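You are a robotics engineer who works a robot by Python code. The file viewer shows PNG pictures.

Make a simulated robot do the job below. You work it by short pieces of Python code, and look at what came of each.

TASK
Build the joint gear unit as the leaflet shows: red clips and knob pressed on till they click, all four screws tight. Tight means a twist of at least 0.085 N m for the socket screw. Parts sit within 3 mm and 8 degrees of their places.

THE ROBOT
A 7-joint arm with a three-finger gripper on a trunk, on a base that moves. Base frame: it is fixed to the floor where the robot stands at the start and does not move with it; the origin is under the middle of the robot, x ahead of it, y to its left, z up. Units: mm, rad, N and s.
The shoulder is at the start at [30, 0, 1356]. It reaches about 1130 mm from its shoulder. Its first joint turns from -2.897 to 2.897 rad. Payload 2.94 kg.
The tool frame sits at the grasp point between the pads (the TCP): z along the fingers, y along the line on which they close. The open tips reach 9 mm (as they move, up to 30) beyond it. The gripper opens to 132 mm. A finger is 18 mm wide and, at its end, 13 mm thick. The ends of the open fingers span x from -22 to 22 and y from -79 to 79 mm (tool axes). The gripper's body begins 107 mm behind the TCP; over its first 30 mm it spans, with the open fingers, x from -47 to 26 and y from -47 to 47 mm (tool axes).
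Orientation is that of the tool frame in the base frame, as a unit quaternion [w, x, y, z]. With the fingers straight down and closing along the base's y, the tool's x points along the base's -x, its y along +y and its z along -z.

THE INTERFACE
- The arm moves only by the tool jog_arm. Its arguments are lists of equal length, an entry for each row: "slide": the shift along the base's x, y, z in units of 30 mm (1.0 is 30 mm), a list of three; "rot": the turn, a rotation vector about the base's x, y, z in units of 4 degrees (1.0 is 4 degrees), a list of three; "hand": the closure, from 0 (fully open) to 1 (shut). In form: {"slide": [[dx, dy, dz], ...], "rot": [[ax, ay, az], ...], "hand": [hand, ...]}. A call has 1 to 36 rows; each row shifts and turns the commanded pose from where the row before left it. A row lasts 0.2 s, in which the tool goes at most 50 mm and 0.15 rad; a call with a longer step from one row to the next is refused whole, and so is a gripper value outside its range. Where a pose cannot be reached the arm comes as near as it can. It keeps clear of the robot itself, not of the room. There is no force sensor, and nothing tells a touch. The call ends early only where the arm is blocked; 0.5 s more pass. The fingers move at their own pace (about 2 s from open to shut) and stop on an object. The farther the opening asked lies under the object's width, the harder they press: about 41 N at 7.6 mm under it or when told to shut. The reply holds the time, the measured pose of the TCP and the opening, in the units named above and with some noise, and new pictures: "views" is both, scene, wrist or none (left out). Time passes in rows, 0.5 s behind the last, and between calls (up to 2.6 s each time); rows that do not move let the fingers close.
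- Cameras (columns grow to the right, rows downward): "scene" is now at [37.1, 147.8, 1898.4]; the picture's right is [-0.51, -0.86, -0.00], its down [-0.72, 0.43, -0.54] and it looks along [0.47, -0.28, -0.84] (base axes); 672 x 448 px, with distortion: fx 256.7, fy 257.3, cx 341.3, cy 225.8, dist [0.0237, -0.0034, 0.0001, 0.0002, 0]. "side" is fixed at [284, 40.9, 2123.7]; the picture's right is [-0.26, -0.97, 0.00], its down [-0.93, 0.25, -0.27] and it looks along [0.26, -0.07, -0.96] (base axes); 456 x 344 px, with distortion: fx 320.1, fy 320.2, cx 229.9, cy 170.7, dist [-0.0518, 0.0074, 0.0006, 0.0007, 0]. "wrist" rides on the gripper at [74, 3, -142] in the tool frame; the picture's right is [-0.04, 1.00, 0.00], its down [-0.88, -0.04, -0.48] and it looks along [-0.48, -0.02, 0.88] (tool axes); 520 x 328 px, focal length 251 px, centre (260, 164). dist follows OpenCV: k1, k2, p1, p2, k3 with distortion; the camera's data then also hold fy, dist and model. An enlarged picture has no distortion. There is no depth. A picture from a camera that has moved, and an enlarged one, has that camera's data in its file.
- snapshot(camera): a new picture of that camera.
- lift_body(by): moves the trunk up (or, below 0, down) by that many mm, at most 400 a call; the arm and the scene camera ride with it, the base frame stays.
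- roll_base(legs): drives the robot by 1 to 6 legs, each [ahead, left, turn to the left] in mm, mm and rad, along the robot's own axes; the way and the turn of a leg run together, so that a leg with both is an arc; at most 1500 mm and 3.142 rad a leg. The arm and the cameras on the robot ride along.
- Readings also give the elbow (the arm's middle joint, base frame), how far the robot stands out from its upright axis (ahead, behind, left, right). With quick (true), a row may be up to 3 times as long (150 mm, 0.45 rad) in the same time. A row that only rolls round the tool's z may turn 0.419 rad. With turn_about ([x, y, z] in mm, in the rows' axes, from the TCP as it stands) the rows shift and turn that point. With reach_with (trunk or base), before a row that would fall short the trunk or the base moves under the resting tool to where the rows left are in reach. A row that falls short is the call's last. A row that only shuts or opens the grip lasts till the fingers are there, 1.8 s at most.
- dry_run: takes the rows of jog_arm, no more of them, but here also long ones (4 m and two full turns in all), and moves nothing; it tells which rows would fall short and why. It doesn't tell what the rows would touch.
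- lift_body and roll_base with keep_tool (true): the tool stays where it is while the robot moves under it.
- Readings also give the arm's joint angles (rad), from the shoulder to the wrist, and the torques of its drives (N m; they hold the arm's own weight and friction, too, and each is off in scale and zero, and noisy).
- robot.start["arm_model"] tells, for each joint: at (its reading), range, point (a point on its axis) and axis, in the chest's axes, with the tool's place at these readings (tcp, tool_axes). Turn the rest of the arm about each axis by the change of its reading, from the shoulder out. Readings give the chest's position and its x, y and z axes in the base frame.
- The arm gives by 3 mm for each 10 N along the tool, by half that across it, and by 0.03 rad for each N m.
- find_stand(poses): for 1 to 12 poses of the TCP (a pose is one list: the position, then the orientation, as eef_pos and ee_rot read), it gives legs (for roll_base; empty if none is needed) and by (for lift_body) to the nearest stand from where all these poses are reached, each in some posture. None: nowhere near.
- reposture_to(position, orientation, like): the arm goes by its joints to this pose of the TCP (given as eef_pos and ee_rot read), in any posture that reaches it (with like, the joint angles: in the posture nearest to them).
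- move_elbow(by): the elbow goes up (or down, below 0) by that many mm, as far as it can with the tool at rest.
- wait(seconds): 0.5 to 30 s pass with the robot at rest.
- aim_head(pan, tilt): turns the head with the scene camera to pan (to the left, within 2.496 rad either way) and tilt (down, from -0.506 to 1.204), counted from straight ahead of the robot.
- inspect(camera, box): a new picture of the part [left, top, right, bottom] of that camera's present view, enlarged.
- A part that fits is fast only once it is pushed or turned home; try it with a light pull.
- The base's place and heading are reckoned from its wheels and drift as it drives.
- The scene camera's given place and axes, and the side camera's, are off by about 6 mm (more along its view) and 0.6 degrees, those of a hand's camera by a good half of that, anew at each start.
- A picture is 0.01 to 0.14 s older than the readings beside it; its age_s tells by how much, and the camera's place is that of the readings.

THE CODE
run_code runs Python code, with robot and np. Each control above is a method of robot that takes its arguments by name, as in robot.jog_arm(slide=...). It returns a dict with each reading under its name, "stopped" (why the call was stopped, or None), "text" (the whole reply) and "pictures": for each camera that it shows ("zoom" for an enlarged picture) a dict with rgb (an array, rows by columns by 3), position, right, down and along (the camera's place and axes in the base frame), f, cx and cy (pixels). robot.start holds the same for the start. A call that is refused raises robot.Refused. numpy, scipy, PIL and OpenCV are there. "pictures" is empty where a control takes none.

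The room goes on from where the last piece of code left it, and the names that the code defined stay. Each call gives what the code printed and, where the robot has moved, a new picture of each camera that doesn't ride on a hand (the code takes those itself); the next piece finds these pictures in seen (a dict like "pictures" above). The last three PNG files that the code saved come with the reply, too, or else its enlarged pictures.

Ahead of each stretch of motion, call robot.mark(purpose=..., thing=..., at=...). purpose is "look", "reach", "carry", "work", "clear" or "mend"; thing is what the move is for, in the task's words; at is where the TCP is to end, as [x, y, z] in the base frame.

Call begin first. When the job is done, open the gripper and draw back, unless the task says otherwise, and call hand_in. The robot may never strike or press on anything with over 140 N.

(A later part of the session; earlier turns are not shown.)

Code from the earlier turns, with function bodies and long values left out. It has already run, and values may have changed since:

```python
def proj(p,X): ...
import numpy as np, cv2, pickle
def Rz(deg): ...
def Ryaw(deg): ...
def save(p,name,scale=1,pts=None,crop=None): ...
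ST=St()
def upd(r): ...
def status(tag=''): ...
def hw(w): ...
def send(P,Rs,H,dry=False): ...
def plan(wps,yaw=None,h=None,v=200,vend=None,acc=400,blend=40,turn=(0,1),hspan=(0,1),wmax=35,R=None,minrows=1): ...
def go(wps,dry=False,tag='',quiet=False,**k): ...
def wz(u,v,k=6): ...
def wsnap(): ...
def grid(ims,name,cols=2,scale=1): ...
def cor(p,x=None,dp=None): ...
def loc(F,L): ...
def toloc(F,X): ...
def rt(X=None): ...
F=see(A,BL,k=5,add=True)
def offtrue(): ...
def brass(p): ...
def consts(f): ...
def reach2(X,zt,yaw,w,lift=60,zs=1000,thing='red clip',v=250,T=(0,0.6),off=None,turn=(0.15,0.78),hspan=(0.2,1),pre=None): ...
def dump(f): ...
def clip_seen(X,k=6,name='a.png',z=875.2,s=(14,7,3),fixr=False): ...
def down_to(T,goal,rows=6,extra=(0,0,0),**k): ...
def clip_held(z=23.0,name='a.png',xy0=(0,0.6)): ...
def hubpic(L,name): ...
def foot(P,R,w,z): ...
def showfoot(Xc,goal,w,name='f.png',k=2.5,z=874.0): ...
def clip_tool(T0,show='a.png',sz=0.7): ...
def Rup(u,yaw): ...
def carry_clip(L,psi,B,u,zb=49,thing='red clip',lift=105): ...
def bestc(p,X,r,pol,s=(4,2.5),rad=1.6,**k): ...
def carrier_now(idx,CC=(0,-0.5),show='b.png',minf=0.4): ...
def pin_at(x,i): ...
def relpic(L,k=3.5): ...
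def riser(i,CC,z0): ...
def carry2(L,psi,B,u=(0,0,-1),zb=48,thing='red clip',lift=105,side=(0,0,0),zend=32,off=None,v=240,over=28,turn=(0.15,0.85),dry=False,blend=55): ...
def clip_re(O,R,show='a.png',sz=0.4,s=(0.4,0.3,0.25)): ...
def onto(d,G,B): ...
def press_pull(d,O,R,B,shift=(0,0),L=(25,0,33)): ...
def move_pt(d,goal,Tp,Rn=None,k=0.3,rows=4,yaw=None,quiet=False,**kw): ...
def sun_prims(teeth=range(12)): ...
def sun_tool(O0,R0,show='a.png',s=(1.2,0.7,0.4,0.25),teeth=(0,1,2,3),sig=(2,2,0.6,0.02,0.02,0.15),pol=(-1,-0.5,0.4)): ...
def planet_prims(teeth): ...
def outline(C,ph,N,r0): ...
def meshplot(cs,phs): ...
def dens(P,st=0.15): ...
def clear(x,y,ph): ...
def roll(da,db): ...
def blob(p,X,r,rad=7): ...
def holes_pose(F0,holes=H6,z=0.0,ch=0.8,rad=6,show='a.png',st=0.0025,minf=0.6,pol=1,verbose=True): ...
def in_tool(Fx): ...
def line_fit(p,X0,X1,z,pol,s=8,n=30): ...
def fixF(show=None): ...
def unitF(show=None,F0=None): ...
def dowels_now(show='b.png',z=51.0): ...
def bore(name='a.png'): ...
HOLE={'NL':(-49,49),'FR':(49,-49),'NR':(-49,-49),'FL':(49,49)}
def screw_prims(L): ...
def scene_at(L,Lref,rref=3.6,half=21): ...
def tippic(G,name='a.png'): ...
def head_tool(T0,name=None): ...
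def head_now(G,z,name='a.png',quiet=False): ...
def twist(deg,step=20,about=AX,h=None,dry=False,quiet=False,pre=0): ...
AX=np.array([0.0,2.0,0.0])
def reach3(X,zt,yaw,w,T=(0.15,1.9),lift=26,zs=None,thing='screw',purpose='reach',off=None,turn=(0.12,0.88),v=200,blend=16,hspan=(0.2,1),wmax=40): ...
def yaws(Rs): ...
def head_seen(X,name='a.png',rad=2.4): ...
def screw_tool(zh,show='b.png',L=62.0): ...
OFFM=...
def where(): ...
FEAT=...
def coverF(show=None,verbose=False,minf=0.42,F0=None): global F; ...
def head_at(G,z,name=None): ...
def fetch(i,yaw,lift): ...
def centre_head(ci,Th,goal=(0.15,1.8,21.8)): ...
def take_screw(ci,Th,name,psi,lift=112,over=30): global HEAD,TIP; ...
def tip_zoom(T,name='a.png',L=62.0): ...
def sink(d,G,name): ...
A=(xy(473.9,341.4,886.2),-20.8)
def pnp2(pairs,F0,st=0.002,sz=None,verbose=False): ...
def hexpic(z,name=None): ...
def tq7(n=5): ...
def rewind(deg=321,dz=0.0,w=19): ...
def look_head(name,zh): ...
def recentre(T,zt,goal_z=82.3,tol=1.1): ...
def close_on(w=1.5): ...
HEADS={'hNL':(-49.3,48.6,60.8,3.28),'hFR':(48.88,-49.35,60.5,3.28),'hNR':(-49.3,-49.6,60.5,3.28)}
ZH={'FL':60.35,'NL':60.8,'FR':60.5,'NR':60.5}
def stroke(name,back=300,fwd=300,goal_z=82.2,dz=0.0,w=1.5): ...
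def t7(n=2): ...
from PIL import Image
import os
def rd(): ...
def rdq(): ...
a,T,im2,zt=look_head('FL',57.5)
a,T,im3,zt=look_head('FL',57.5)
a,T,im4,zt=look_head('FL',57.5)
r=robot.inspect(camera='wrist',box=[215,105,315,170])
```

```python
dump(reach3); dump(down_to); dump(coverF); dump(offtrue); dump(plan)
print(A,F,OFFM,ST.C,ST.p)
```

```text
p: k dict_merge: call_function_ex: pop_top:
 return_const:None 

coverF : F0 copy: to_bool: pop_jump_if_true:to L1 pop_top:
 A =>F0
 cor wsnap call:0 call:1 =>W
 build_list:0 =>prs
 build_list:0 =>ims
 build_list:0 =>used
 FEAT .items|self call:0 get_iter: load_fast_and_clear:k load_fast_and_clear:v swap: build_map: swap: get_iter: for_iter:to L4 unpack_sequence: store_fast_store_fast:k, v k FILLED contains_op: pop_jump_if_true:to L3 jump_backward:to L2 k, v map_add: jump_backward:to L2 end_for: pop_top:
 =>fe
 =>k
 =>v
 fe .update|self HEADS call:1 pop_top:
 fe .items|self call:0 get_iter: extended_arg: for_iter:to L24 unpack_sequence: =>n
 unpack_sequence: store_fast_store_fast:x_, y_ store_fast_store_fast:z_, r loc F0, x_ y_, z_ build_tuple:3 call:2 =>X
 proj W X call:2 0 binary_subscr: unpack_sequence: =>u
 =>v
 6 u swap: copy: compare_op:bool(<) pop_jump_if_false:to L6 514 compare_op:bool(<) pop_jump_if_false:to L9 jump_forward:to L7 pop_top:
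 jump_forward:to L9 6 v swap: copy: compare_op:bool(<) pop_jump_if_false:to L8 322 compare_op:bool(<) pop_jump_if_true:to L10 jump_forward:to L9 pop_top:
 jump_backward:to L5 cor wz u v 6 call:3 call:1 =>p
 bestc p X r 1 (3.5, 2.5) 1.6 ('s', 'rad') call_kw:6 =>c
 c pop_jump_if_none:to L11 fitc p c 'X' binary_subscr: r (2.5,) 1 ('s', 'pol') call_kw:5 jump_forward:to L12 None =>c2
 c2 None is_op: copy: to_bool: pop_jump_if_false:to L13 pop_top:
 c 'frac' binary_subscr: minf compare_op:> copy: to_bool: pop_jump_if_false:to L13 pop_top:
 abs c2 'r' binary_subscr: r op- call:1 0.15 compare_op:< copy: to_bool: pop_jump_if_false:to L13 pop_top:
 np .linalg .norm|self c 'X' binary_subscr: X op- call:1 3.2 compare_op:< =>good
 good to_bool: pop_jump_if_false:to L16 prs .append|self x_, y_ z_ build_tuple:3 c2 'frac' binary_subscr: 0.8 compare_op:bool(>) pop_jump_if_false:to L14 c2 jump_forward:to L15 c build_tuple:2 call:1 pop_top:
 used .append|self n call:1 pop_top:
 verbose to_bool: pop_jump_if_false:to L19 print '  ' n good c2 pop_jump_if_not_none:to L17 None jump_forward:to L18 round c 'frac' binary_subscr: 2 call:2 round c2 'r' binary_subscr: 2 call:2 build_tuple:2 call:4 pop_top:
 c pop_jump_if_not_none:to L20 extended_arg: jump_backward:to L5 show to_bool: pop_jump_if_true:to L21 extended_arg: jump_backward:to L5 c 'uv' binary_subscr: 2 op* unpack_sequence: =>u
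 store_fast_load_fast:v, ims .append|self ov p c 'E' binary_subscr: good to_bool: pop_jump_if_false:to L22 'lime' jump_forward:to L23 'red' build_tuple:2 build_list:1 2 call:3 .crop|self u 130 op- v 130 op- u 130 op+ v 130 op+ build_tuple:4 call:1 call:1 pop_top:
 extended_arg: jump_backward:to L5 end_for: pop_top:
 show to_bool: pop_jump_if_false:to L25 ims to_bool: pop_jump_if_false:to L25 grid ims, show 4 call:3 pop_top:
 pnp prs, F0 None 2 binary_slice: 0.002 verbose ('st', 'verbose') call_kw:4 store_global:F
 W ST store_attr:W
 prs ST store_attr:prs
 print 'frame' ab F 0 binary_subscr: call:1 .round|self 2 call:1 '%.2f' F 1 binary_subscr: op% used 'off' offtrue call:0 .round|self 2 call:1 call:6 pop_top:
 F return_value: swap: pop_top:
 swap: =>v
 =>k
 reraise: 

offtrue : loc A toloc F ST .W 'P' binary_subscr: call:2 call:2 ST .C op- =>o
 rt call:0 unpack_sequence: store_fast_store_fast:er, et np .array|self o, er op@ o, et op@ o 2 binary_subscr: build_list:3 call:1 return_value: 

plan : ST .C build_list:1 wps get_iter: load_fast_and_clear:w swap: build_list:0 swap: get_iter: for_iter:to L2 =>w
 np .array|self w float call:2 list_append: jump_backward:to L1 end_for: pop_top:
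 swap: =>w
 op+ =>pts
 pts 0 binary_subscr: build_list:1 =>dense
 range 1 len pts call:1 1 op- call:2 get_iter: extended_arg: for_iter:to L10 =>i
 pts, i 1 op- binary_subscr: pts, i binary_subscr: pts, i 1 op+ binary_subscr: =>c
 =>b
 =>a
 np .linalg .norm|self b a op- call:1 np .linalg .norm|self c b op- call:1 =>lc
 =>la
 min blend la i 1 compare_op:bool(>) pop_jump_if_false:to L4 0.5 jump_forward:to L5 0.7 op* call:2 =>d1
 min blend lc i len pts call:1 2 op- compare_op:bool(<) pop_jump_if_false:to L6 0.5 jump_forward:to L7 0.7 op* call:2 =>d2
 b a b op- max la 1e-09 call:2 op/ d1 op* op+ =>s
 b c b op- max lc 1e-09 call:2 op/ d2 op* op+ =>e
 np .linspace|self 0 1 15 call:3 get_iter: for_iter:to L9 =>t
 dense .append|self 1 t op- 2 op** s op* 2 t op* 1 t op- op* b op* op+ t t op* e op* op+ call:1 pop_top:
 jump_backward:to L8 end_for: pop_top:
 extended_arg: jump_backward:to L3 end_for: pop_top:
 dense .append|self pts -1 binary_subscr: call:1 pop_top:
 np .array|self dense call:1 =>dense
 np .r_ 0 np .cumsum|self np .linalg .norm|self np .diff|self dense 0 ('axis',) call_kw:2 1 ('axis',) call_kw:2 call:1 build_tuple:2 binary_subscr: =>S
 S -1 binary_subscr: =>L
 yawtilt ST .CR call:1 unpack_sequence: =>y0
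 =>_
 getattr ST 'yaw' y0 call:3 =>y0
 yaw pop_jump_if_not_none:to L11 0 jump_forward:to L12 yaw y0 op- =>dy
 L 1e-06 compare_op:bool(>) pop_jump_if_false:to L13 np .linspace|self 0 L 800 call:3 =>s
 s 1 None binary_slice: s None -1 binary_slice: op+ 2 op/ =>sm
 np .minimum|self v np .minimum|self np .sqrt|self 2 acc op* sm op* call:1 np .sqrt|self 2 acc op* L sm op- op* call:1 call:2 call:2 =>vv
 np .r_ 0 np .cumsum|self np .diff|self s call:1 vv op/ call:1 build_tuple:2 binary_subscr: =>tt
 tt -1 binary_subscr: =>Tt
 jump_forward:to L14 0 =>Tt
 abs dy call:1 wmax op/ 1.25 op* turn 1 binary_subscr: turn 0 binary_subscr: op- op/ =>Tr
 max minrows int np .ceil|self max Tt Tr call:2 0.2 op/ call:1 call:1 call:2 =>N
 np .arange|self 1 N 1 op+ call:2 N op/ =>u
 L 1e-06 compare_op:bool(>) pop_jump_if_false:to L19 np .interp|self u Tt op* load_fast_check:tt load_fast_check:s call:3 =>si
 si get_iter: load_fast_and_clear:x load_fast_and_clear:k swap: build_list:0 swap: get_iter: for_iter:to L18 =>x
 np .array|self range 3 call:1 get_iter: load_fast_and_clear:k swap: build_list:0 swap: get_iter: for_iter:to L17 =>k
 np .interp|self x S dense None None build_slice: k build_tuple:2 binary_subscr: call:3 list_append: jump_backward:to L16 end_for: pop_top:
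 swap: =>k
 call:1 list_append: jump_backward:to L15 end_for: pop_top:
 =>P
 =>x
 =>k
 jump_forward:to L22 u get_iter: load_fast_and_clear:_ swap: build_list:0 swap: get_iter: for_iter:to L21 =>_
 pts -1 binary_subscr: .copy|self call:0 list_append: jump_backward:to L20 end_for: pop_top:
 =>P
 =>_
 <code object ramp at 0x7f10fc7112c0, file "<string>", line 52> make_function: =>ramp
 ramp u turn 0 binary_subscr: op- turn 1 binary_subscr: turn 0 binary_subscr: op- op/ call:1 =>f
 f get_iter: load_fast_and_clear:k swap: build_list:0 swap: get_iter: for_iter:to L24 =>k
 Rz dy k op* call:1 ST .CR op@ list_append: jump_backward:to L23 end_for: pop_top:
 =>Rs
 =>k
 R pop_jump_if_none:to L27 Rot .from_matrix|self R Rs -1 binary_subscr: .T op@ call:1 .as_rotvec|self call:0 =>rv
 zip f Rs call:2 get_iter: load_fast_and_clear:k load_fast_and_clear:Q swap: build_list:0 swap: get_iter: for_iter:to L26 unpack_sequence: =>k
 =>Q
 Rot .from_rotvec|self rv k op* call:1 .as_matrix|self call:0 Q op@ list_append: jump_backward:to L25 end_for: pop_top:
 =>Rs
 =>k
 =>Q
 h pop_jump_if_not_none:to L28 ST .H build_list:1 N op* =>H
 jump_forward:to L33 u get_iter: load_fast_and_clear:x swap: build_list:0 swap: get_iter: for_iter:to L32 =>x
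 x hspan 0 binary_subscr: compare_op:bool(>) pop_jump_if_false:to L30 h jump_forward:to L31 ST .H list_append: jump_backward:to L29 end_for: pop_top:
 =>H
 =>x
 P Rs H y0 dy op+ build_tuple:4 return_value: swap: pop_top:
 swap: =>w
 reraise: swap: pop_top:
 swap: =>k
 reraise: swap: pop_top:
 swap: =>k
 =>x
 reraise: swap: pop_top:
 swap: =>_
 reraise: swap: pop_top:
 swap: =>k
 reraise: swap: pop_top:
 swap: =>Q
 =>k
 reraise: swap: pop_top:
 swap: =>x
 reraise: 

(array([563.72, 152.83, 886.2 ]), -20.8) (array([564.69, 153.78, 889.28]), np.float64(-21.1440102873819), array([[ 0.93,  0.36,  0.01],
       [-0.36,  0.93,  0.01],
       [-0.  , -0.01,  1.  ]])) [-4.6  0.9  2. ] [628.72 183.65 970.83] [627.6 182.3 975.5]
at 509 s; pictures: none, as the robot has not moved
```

```python
ZH['FL']=57.4
HEADS['hFL']=(49.0,49.0,57.4,3.28)
HXY={'NL':(-49.3,48.6),'FR':(48.9,-49.35),'NR':(-49.3,-49.6),'FL':(49,49)}
def cmd_for(G,zt,yaw,T=(0.1,1.9),off=(-4.0,0.3,2.8)):
    X=loc(A,(G[0],G[1],zt))
    sh=np.array([122.0,-56.0]); er=np.r_[X[:2]-sh,0]; er/=np.linalg.norm(er); et=np.array([-er[1],er[0],0])
    return X-Ryaw(yaw)@np.array([T[0],T[1],0])-off[0]*er-off[1]*et-np.array([0,0,off[2]])
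print(rt(), cmd_for((49,49),87,ST.yaw), ST.C)
def to_screw(name,yaw,zh=97,zc=118,dry=False):
    C=cmd_for(HXY[name],zh,yaw); top=loc(A,(0,0,zc))[2]-2.8
    wps=[np.r_[ST.C[:2],top],np.r_[C[:2],top],C]
    robot.mark(purpose='reach',thing='screw',at=[float(x) for x in loc(A,(*HXY[name],80))])
    go(wps,yaw=yaw,blend=14,turn=(0.03,1.0),wmax=42,dry=dry)
to_screw('NR',172,dry=True)
```

```text
(array([0.91, 0.42, 0.  ]), array([-0.42,  0.91,  0.  ])) [628.99 183.55 970.4 ] [628.72 183.65 970.83]
every row is in reach
at 509 s; pictures: scene, side
```

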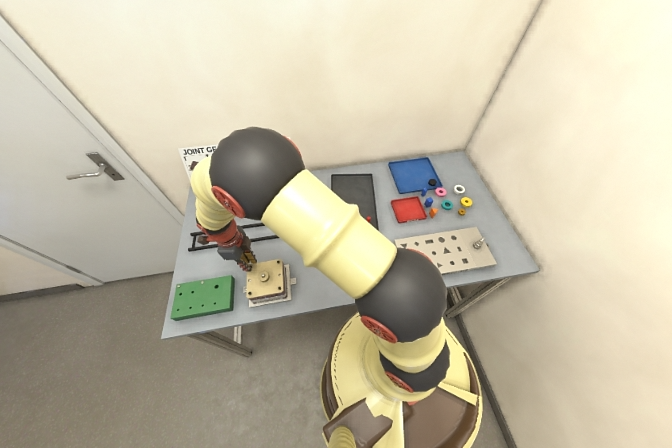

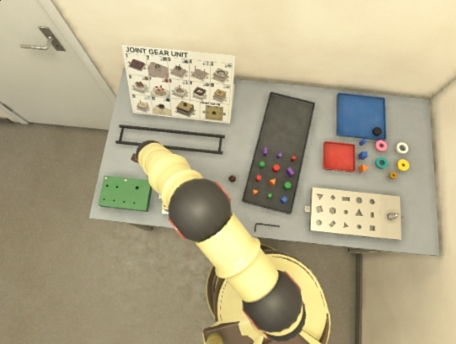

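```python
def to_screw(name,yaw,zh=97,zc=118,dry=False,h=None):
    C=cmd_for(HXY[name],zh,yaw); top=loc(A,(0,0,zc))[2]-2.8
    wps=[np.r_[ST.C[:2],top],np.r_[C[:2],top],C]
    dy=yaw-ST.yaw
    N=max(14,int(np.ceil(abs(dy)/8.4))+1); assert N<=36,N
    P,Rs,H,_=plan(wps,blend=14,minrows=N,h=h)
    N=len(P)
    w=np.r_[0.5,np.ones(N-2),0.5]; f=np.cumsum(w)/w.sum()
    Rs=[Rz(dy*k)@ST.CR for k in f]
    if dry: send(P,Rs,H,dry=True); print(np.array([toloc(A,p) for p in P[::3]]).round(1)); return
    robot.mark(purpose='reach',thing='screw',at=[float(x) for x in loc(A,(*HXY[name],80))])
    send(P,Rs,H); ST.yaw=yaw; status()
to_screw('NR',172)
a,T,im0,zt=look_head('NR',ZH['NR'])
print('abs hex',(a+ST.yaw)%60)
grid([im0],'g.png',1,1.4)
save(wsnap(),'a.png',2)
```

```text
t=516.6 p=[501.8 125.9 983.7] err=[-2.12 -1.42  3.3 ] yaw=171.85 (cmd 172.00) tilt=[-0.33  0.14] w=18.8 tq=[-1.38, -21.01, -20.29, -6.89, -0.11, 0.17, -0.29] q=[-0.457, 0.047, 0.737, 1.899, -0.003, 0.461, -2.55] trunk=-320.0
frame [473.79 341.56 886.28] -21.08 ['dL', 'dR', 'hNL', 'hNR'] off [-2.59 -0.82  3.12]
  hex 27.3 deg (n 28 inl 0.86) head in tool [-1.16  2.15 36.82] frac 1.00
  TCP z 97.32
abs hex 19.26271471207849
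at 517 s; pictures: scene, side, g.png, a.png
```

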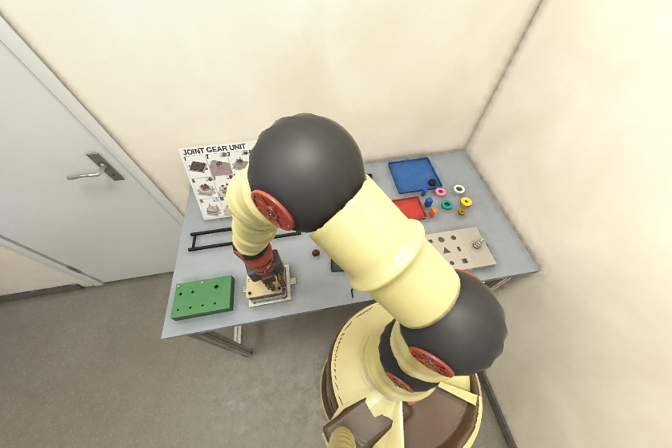

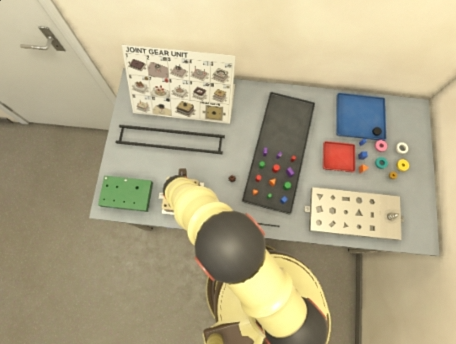

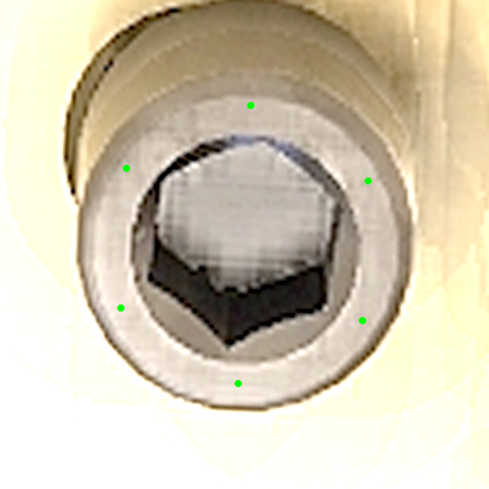

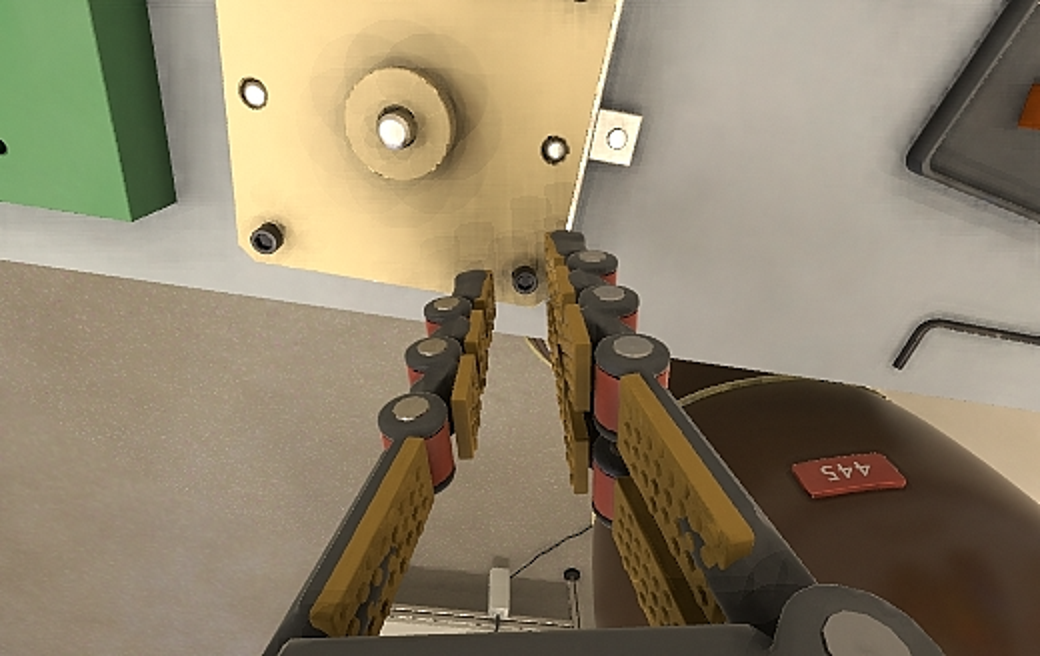

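```python
def descend(T,zt,a,goal_z=80.3,rows=5,k=0.85,dyaw=None):
    dy=((a-30+30)%60-30) if dyaw is None else dyaw
    Rn=Rz(dy)@ST.CR
    head=ST.C+ST.CR@np.array([T[0],T[1],0])
    Cn=head-Rn@np.array([0.1,1.9,0]); d=(Cn-ST.C)*k; d[2]=goal_z-zt
    go([ST.C+d],yaw=ST.yaw+dy,minrows=rows)
descend(T,zt,25)
a,T,im0,zt=look_head('NR',ZH['NR'])
grid([im0],'g.png',1,1.4)
r=robot.inspect(camera='wrist',box=[215,105,315,170]); Image.fromarray(r['pictures']['zoom']['rgb']).resize((1040,676),Image.LANCZOS).save('c.png')
```

```text
t=517.9 p=[502.8 125.7 967.8] err=[-0.17 -1.53  4.42] yaw=166.79 (cmd 167.00) tilt=[-0.33  0.15] w=18.8 tq=[-1.53, -20.48, -19.25, -5.4, 0.23, 0.12, -0.39] q=[-0.461, 0.075, 0.754, 1.887, -0.005, 0.428, -2.456] trunk=-320.0
frame [474.78 342.06 886.46] -21.04 ['dL', 'dR', 'hNL', 'hNR'] off [-2.06 -0.52  4.01]
  hex 27.4 deg (n 33 inl 0.85) head in tool [-0.47  2.6  20.68] frac 1.00
  TCP z 81.18
at 518 s; pictures: scene, side, g.png, c.png
```

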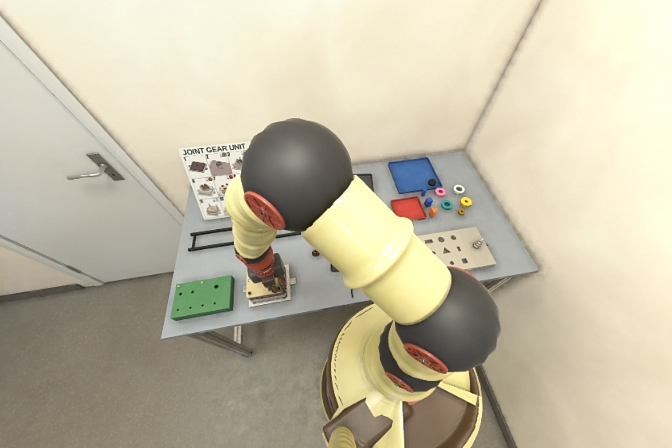

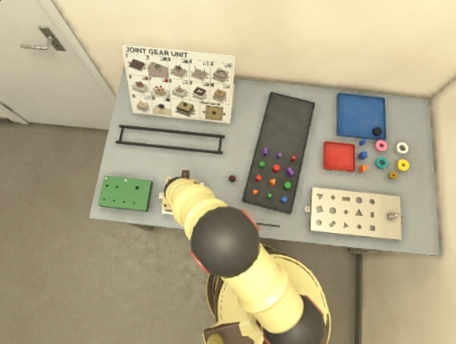

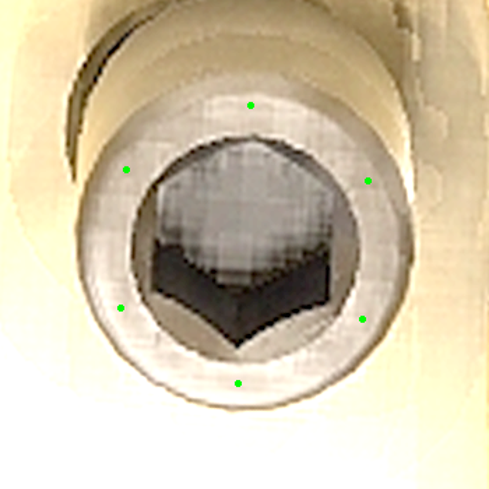

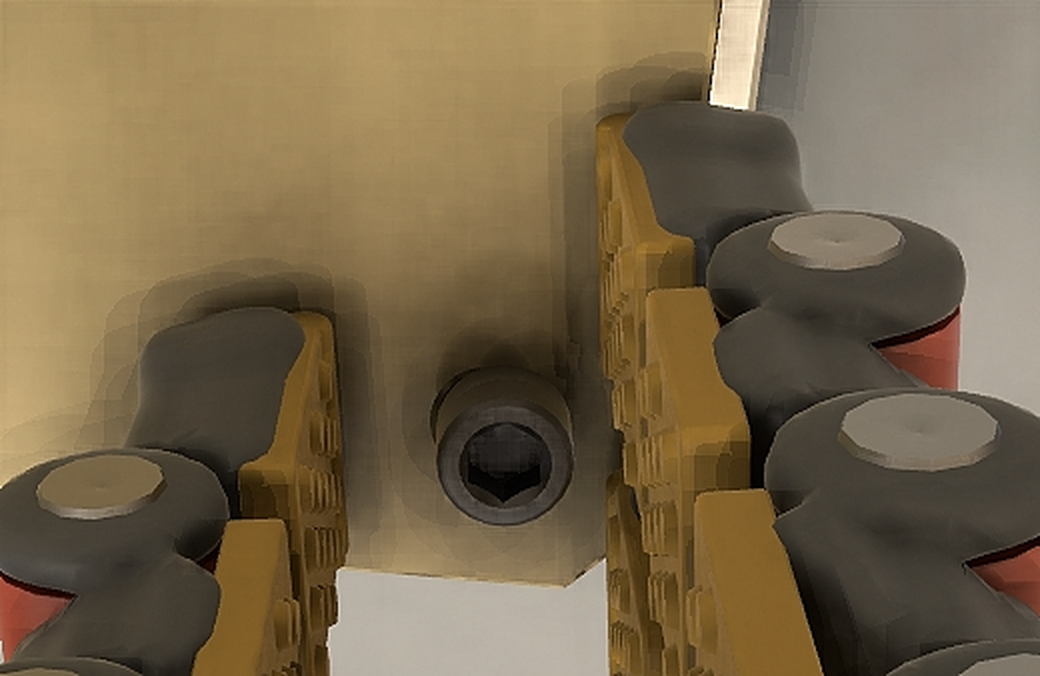

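```python
print(FEAT)
r=robot.inspect(camera='side',box=[150,100,174,118]); a1=Image.fromarray(r['pictures']['zoom']['rgb'])
r=robot.inspect(camera='side',box=[173,99,197,117]); a2=Image.fromarray(r['pictures']['zoom']['rgb'])
grid([a1,a2],'l1.png',2,1.5)
r=robot.inspect(camera='scene',box=[198,182,238,222]); Image.fromarray(r['pictures']['zoom']['rgb']).resize((896,896),Image.LANCZOS).save('l2.png')
print(sorted(os.listdir('pics'))[-5:], len(os.listdir('pics')))
```

```text
{'NL': (-49, 49, 51.2, 3.57), 'FR': (49, -49, 51.2, 3.57), 'NR': (-49, -49, 51.2, 3.57), 'FL': (49, 49, 51.2, 3.57), 'dL': (0, 52, 51.2, 4.46), 'dR': (0, -52, 51.2, 4.46)}
['997_zoom.png', '998_scene.json', '998_scene.png', '998_side.json', '998_side.png'] 4004
at 518 s; pictures: l1.png, l2.png
```

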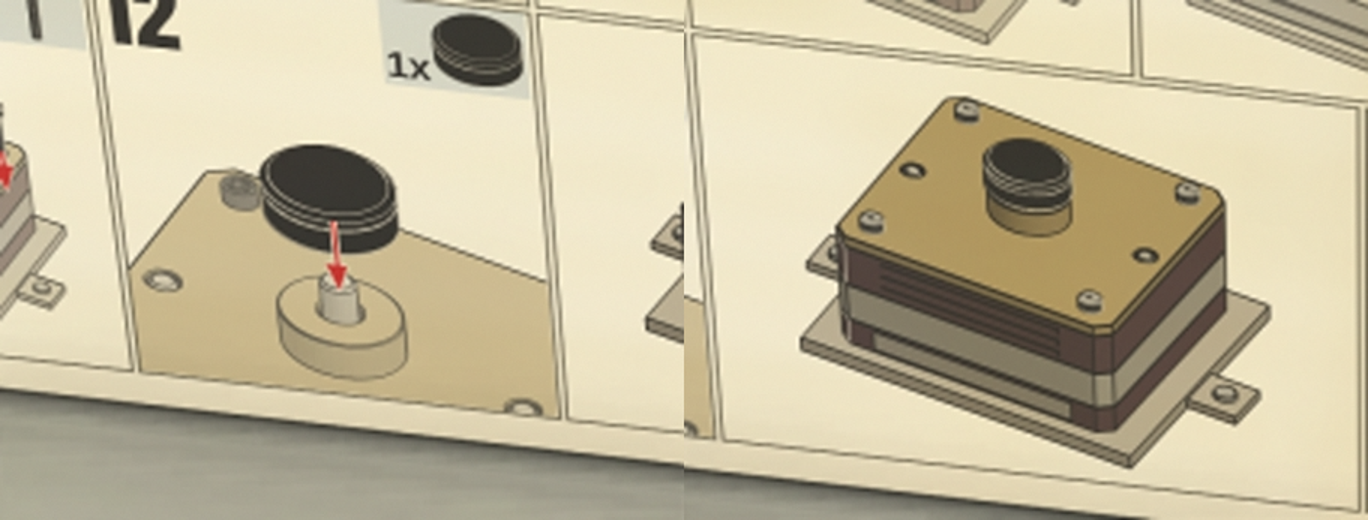

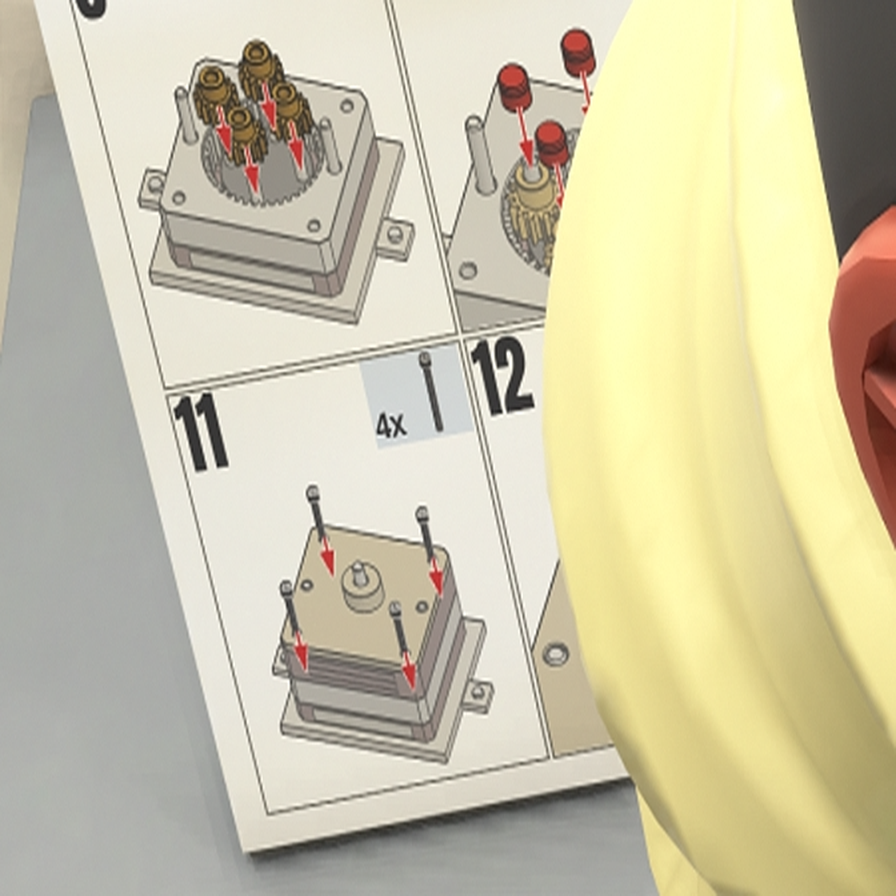

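```python
from PIL import ImageDraw
W=cor(wsnap())
def crop_at(X,half=9,sc=4,gamma=0.6):
    u,v=proj(W,X)[0]; p=cor(wz(u,v,6)); uv=proj(p,X)[0]
    d=np.linalg.norm(X-p['position']); hp=half*p['f']/d
    I=p['rgb'].astype(float)/255; I=(255*np.clip(I*1.3,0,1)**gamma).astype(np.uint8)
    box=(uv[0]-hp,uv[1]-hp,uv[0]+hp,uv[1]+hp); S=500
    im=Image.fromarray(I).transform((S,S),Image.EXTENT,(box[0]+.5,box[1]+.5,box[2]+.5,box[3]+.5),Image.BICUBIC)
    f=lambda Xs:(proj(p,Xs)-np.array(box[:2]))*S/(2*hp)
    return im,f,p
def circ(G,z,r,n=36):
    t=np.linspace(0,2*np.pi,n,endpoint=False); return np.array([loc(F,(G[0]+r*np.cos(a),G[1]+r*np.sin(a),z)) for a in t])
def dots(im,f,Xs,c):
    D=ImageDraw.Draw(im)
    for u,v in f(Xs): D.ellipse([u-1.2,v-1.2,u+1.2,v+1.2],fill=c)
ims=[]
for nm,G,zh in [('dL',(0,52),None),('dR',(0,-52),None),('NL',HXY['NL'],60.8),('NR',HXY['NR'],60.5)]:
    im,f,p=crop_at(loc(F,(*G,52 if zh is None else 56)))
    ims.append(im.copy())
    if zh is None:
        dots(im,f,circ(G,51.2,4.46),'lime'); dots(im,f,circ(G,52,5.26),'red')
    else:
        dots(im,f,circ(G,zh,3.28),'lime'); dots(im,f,circ(G,zh-6,5),'cyan'); dots(im,f,circ(HOLE[nm],52,4.37),'red')
    ims.append(im)
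grid(ims[::2]+ims[1::2],'g.png',4,0.75)
```

```text
at 518 s; pictures: g.png
```

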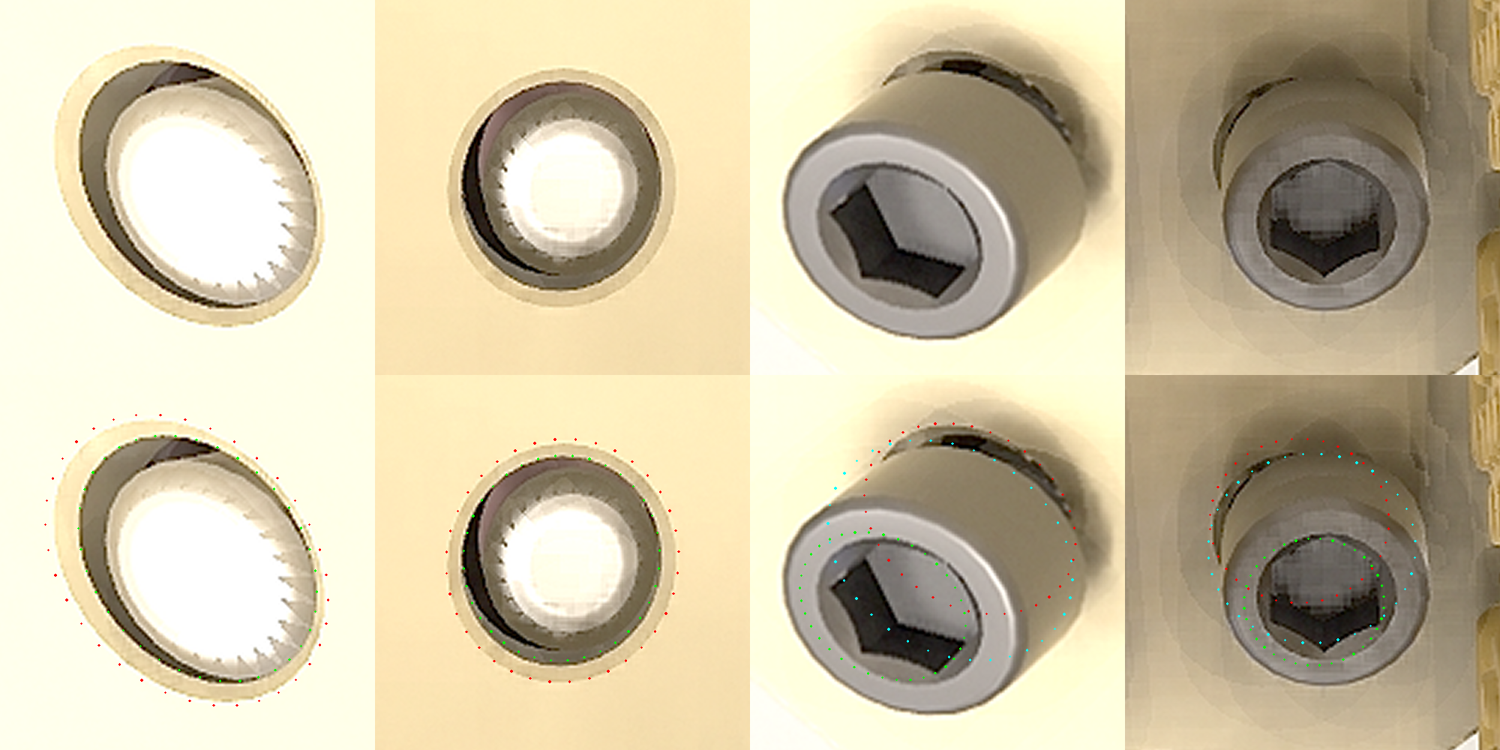

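```python
robot.mark(purpose='work',thing='screw',at=[float(x) for x in ST.p+np.array([0,0,-1])])
def close2(w=1.5,pre=None,dz=0.0):
    sl=[];hs=[]
    if pre is not None: sl.append(list(np.array(pre)/30)); hs.append(float(ST.H)); ST.C=ST.C+np.array(pre)
    sl.append([0,0,0]); hs.append(float(hw(w)))
    if dz: sl.append([0,0,dz/30]); hs.append(float(hw(w))); ST.C=ST.C+np.array([0,0,dz])
    r=robot.jog_arm(slide=sl,rot=[[0,0,0]]*len(sl),hand=hs); upd(r); ST.H=hw(w); status('closed')
def cpic():
    r=robot.inspect(camera='wrist',box=[235,125,295,165]); I=r['pictures']['zoom']['rgb'].astype(float)/255
    return Image.fromarray((255*np.clip(I*1.3,0,1)**0.6).astype(np.uint8)).resize((600,400),Image.LANCZOS)
close2(1.5,dz=-1.5)
c1=cpic()
if 4<ST.r['grip_width']<6:
    twist(-302,21,about=AX)
c2=cpic()
grid([c1,c2],'g.png',2,1.2)
```

```text
closed t=519.3 p=[500.5 126.1 965.9] err=[-2.47 -1.13  4.02] yaw=166.67 (cmd 167.00) tilt=[0. 0.] w=6.1 tq=[-2.56, -20.07, -19.27, -6.56, 0.27, -0.36, -0.22] q=[-0.459, 0.073, 0.759, 1.89, 0.0, 0.417, -2.461] trunk=-320.0
at 519 s; pictures: scene, side, g.png
```

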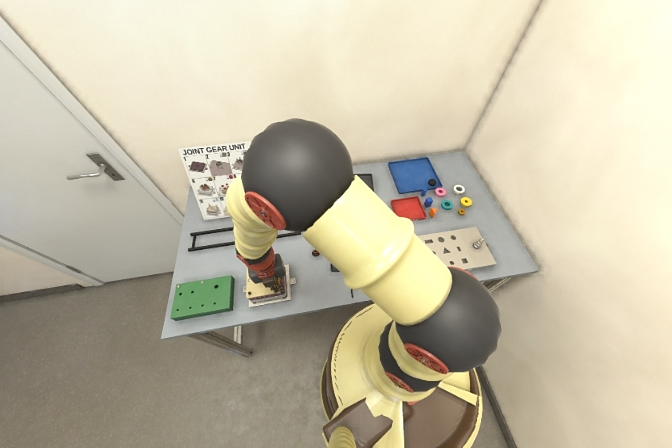

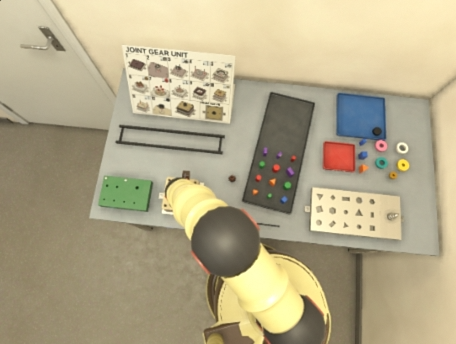

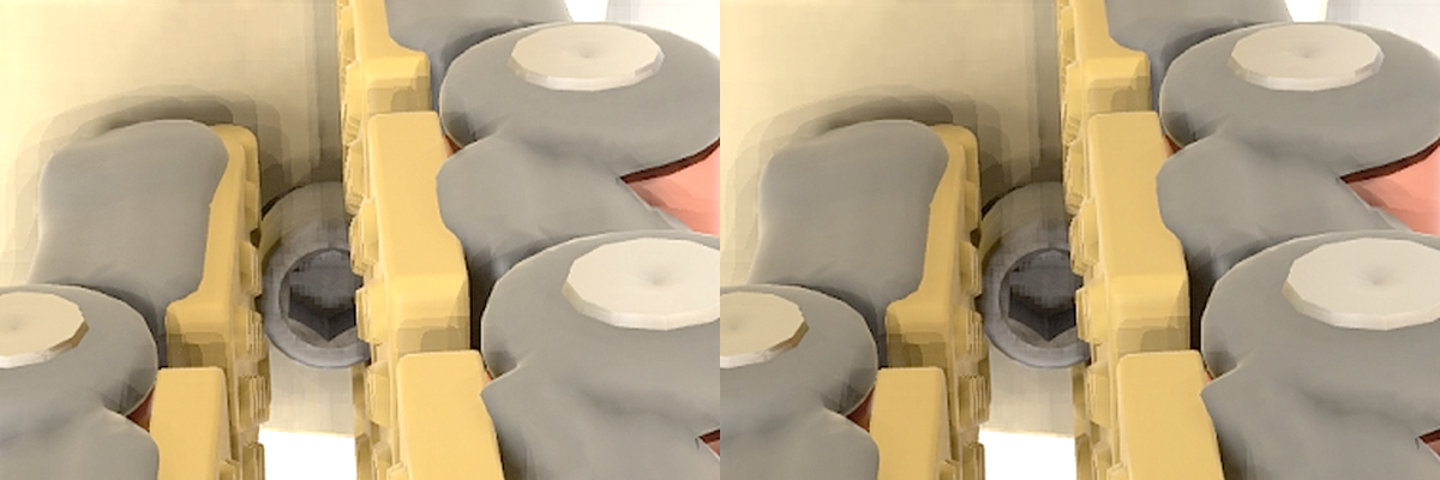

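```python
twist(-302,21,about=AX)
c2=cpic()
grid([c1,c2],'g.png',2,1.2)
```

```text
t=522.9 p=[498.6 125.  965.6] err=[-2.51 -1.7   3.72] yaw=-135.33 (cmd -135.00) tilt=[-0.13  0.32] w=5.6 tq=[-1.89, -20.55, -19.58, -5.58, 0.22, 0.39, -0.23] q=[-0.461, 0.075, 0.757, 1.894, -0.002, 0.417, 2.813] trunk=-320.0
at 523 s; pictures: scene, side, g.png
```

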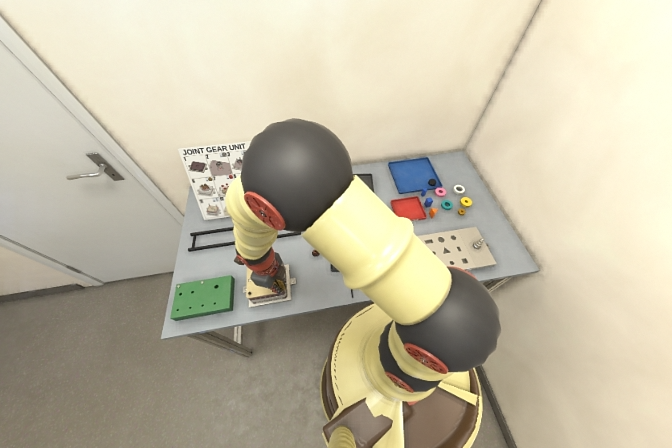

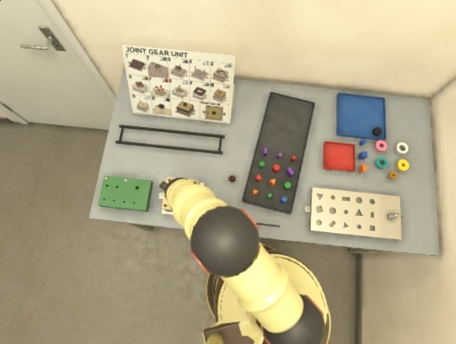

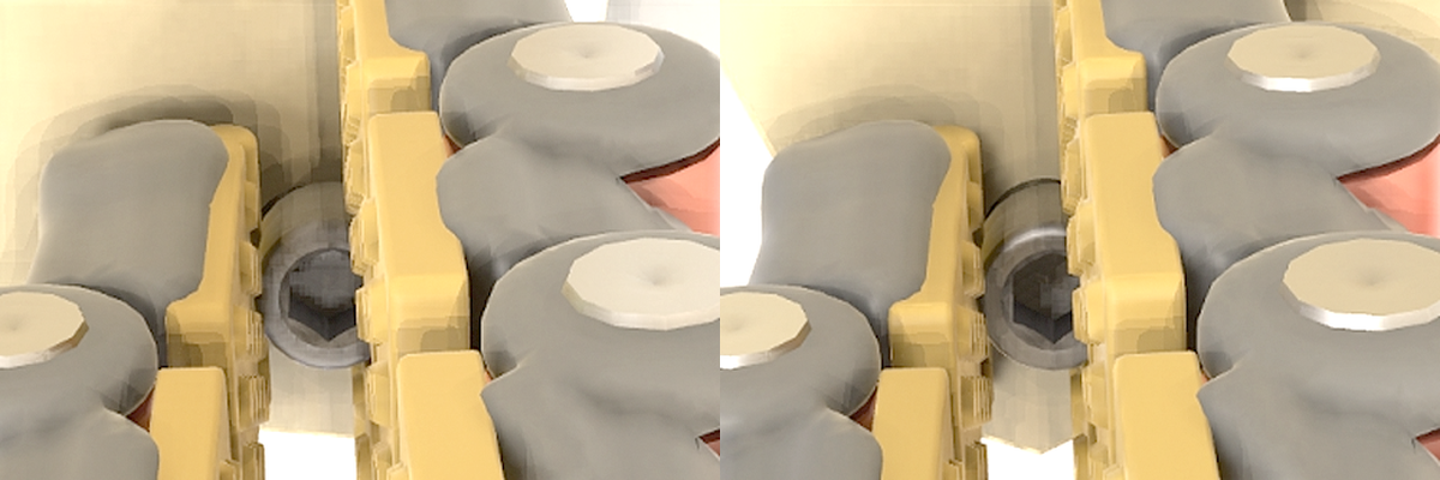

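```python
ref_im=ims[6]
rewind(300)
ZH['NR']=59.7; HEADS.pop('hNR',None)
a,T,im0,zt=look_head('NR',ZH['NR'])
W=cor(wsnap())
im,f,p=crop_at(loc(F,(*HXY['NR'],56)))
grid([ref_im,im],'g.png',2,1.4)
```

```text
t=527.4 p=[500.4 125.5 966.6] err=[-2.64 -1.72  4.72] yaw=164.83 (cmd 165.00) tilt=[-0.44  0.17] w=19.5 tq=[-2.38, -20.83, -19.06, -6.0, 0.21, -0.34, -0.2] q=[-0.461, 0.079, 0.75, 1.892, -0.01, 0.421, -2.416] trunk=-320.0
Traceback (most recent call last):
  File "code215", line 8, in look_head
    coverF(); zt=tool2(F,(0,0,0))[2]
    ~~~~~~^^
  File "code201", line 11, in coverF
    p=cor(wz(u,v,6)); c=bestc(p,X,r,1,s=(3.5,2.5),rad=1.6)
                        ~~~~~^^^^^^^^^^^^^^^^^^^^^^^^^^^^^
  File "code123", line 6, in bestc
    c=fitc(p,X+np.array([dx,dy,0]),r,s=s,pol=pol,fixr=True,**k)
  File "code240", line 12, in circ
    t=np.linspace(0,2*np.pi,n,endpoint=False); return np.array([loc(F,(G[0]+r*np.cos(a),G[1]+r*np.sin(a),z)) for a in t])
TypeError: 'NoneType' object cannot be interpreted as an integer
at 527 s; pictures: scene, side, 2136_zoom.png
```

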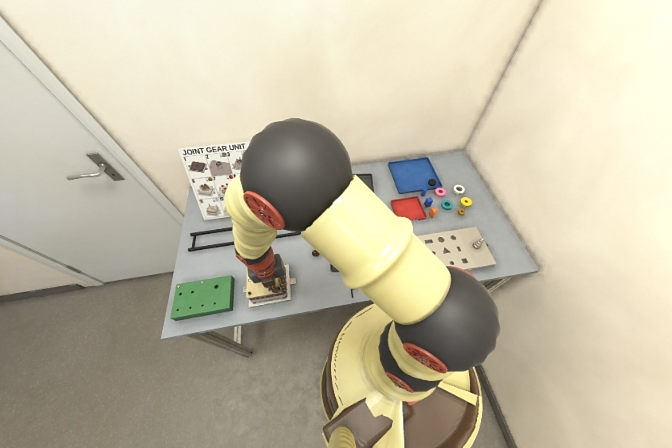

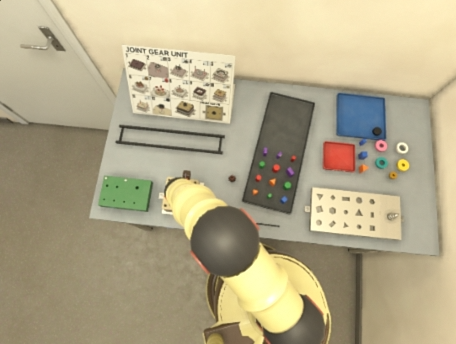

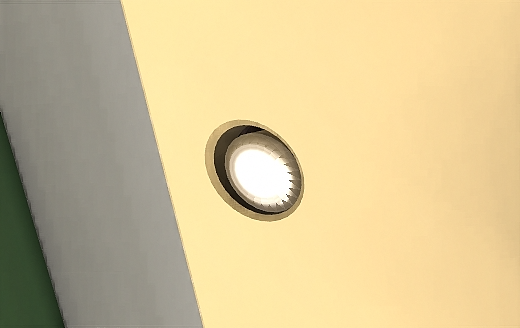

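```python
circF=circ
def circ(X,r,n=72,ang=None):
    a=np.linspace(0,2*np.pi,n,endpoint=False) if ang is None else np.radians(ang)
    return np.asarray(X,float)+r*np.stack([np.cos(a),np.sin(a),0*a],1)
import types
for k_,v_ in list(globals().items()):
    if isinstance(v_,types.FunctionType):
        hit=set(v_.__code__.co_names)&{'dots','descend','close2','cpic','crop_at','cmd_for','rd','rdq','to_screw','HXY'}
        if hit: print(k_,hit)
a,T,im0,zt=look_head('NR',ZH['NR'])
W=cor(wsnap())
im,f,p=crop_at(loc(F,(*HXY['NR'],56)))
grid([ref_im,im],'g.png',2,1.4)
```

```text
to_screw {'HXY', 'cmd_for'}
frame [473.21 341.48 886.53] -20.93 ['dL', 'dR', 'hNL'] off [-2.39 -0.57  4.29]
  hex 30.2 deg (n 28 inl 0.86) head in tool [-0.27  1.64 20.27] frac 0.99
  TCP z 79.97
at 527 s; pictures: g.png
```

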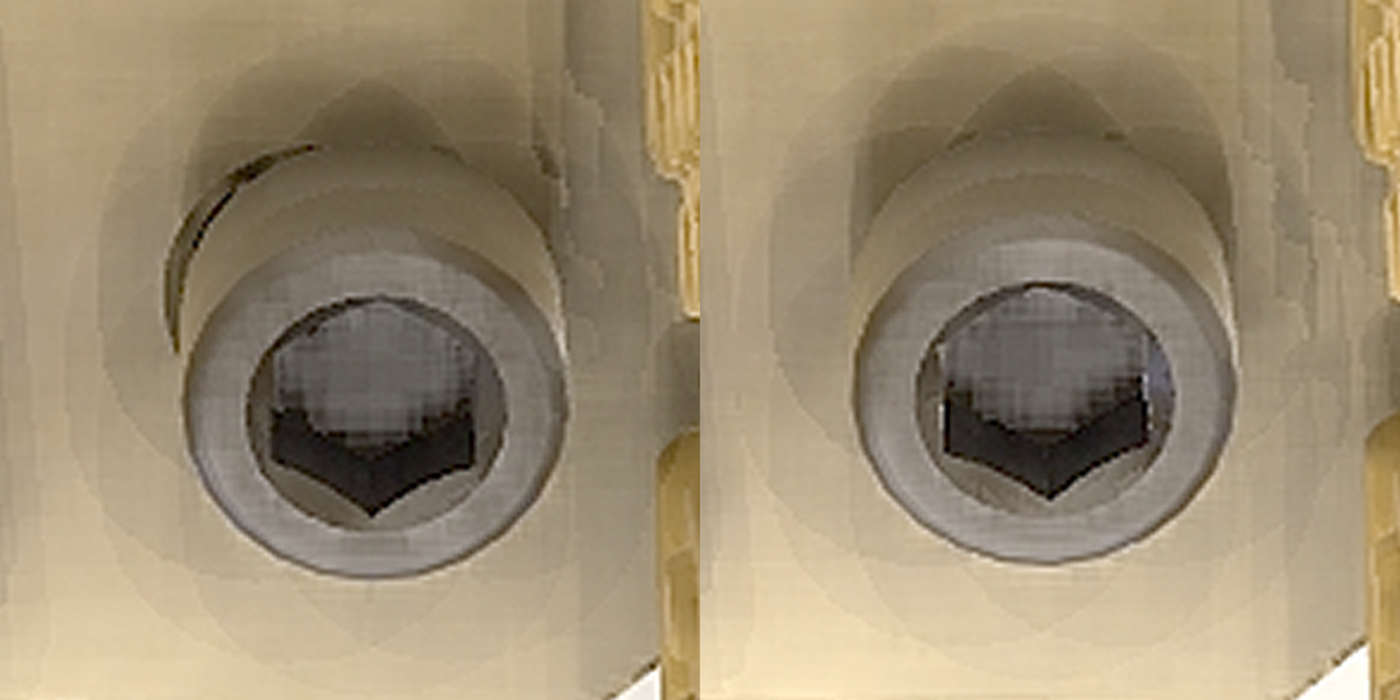

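```python
def fwd_stroke(name,deg=300,T=None,zt=None,goal_z=79.8,dz=0.0):
    pre=None
    if T is not None:
        e=np.array([T[0]-0.1,T[1]-1.9,0]); ez=goal_z-zt
        if np.hypot(e[0],e[1])>1.3 or abs(ez)>1.0: pre=0.7*(ST.CR@e)+np.array([0,0,0.8*ez])
    close2(1.5,pre=pre,dz=dz)
    c1=cpic()
    if not 4<ST.r['grip_width']<6.8: print('GRIP ODD'); return [c1],False
    twist(-deg,21,about=AX); ZH[name]=max(57.4,ZH[name]-deg/360)
    c2=cpic(); t,w,j=rdq()
    return [c1,c2],(t<-0.12 and 4<w<6.8)
def back(name,deg=300):
    rewind(deg)
    a,T,im0,zt=look_head(name,ZH[name])
    W_=cor(wsnap()); globals()['W']=W_
    im,f,p=crop_at(loc(F,(*HOLE[name],56)))
    return a,T,zt,im
cs,ok=fwd_stroke('NR',300,T,zt)
pics=cs
if ok:
    a,T,zt,imA=back('NR')
    cs,ok=fwd_stroke('NR',300,T,zt,goal_z=79.5); pics=pics+cs
    grid([im,imA],'a.png',2,1.0)
grid(pics,'g.png',2,1.0); print(ok,ZH)
```

```text
closed t=528.3 p=[501.1 125.  964.7] err=[-1.94 -2.22  2.82] yaw=165.18 (cmd 165.00) tilt=[-0.2   0.26] w=6.0 tq=[-1.76, -21.75, -19.65, -6.47, 0.43, -0.25, -0.26] q=[-0.459, 0.08, 0.752, 1.892, -0.002, 0.417, -2.431] trunk=-320.0
 t=531.9 p=[500.5 125.7 965.1] err=[-0.61 -1.    3.22] yaw=-135.08 (cmd -135.00) tilt=[-0.34  0.23] w=5.0 tq=[-2.07, -22.89, -21.58, -6.72, 0.33, 0.49, -0.3] q=[-0.463, 0.079, 0.75, 1.899, -0.007, 0.414, 2.815] trunk=-320.0
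 t=536.3 p=[501.4 124.4 964.9] err=[-1.64 -2.82  3.02] yaw=165.05 (cmd 165.00) tilt=[-0.2   0.26] w=19.3 tq=[-1.79, -20.66, -19.73, -6.31, 0.16, -0.37, -0.25] q=[-0.457, 0.086, 0.742, 1.895, -0.005, 0.419, -2.426] trunk=-320.0
frame [473.72 340.89 886.22] -20.69 ['dL', 'dR', 'hNL'] off [-2.37 -0.51  3.51]
  hex 32.2 deg (n 32 inl 0.91) head in tool [-0.34  1.03 20.33] frac 1.00
  TCP z 79.19
closed t=537.4 p=[500.4 125.  964.8] err=[-2.64 -2.22  2.92] yaw=165.07 (cmd 165.00) tilt=[-0.18  0.37] w=5.6 tq=[0.18, -22.2, -19.79, -6.21, -0.07, -0.33, -0.39] q=[-0.456, 0.087, 0.744, 1.895, 0.002, 0.417, -2.436] trunk=-320.0
 t=541.0 p=[499.2 125.9 964.5] err=[-1.91 -0.8   2.62] yaw=-135.33 (cmd -135.00) tilt=[-0.09  0.21] w=5.0 tq=[-0.84, -23.72, -20.34, -5.0, 0.0, 1.07, -0.32] q=[-0.459, 0.084, 0.744, 1.908, 0.002, 0.407, 2.808] trunk=-320.0
True {'FL': 57.4, 'NL': 60.8, 'FR': 60.5, 'NR': 58.03333333333333}
at 541 s; pictures: scene, side, a.png, g.png
```

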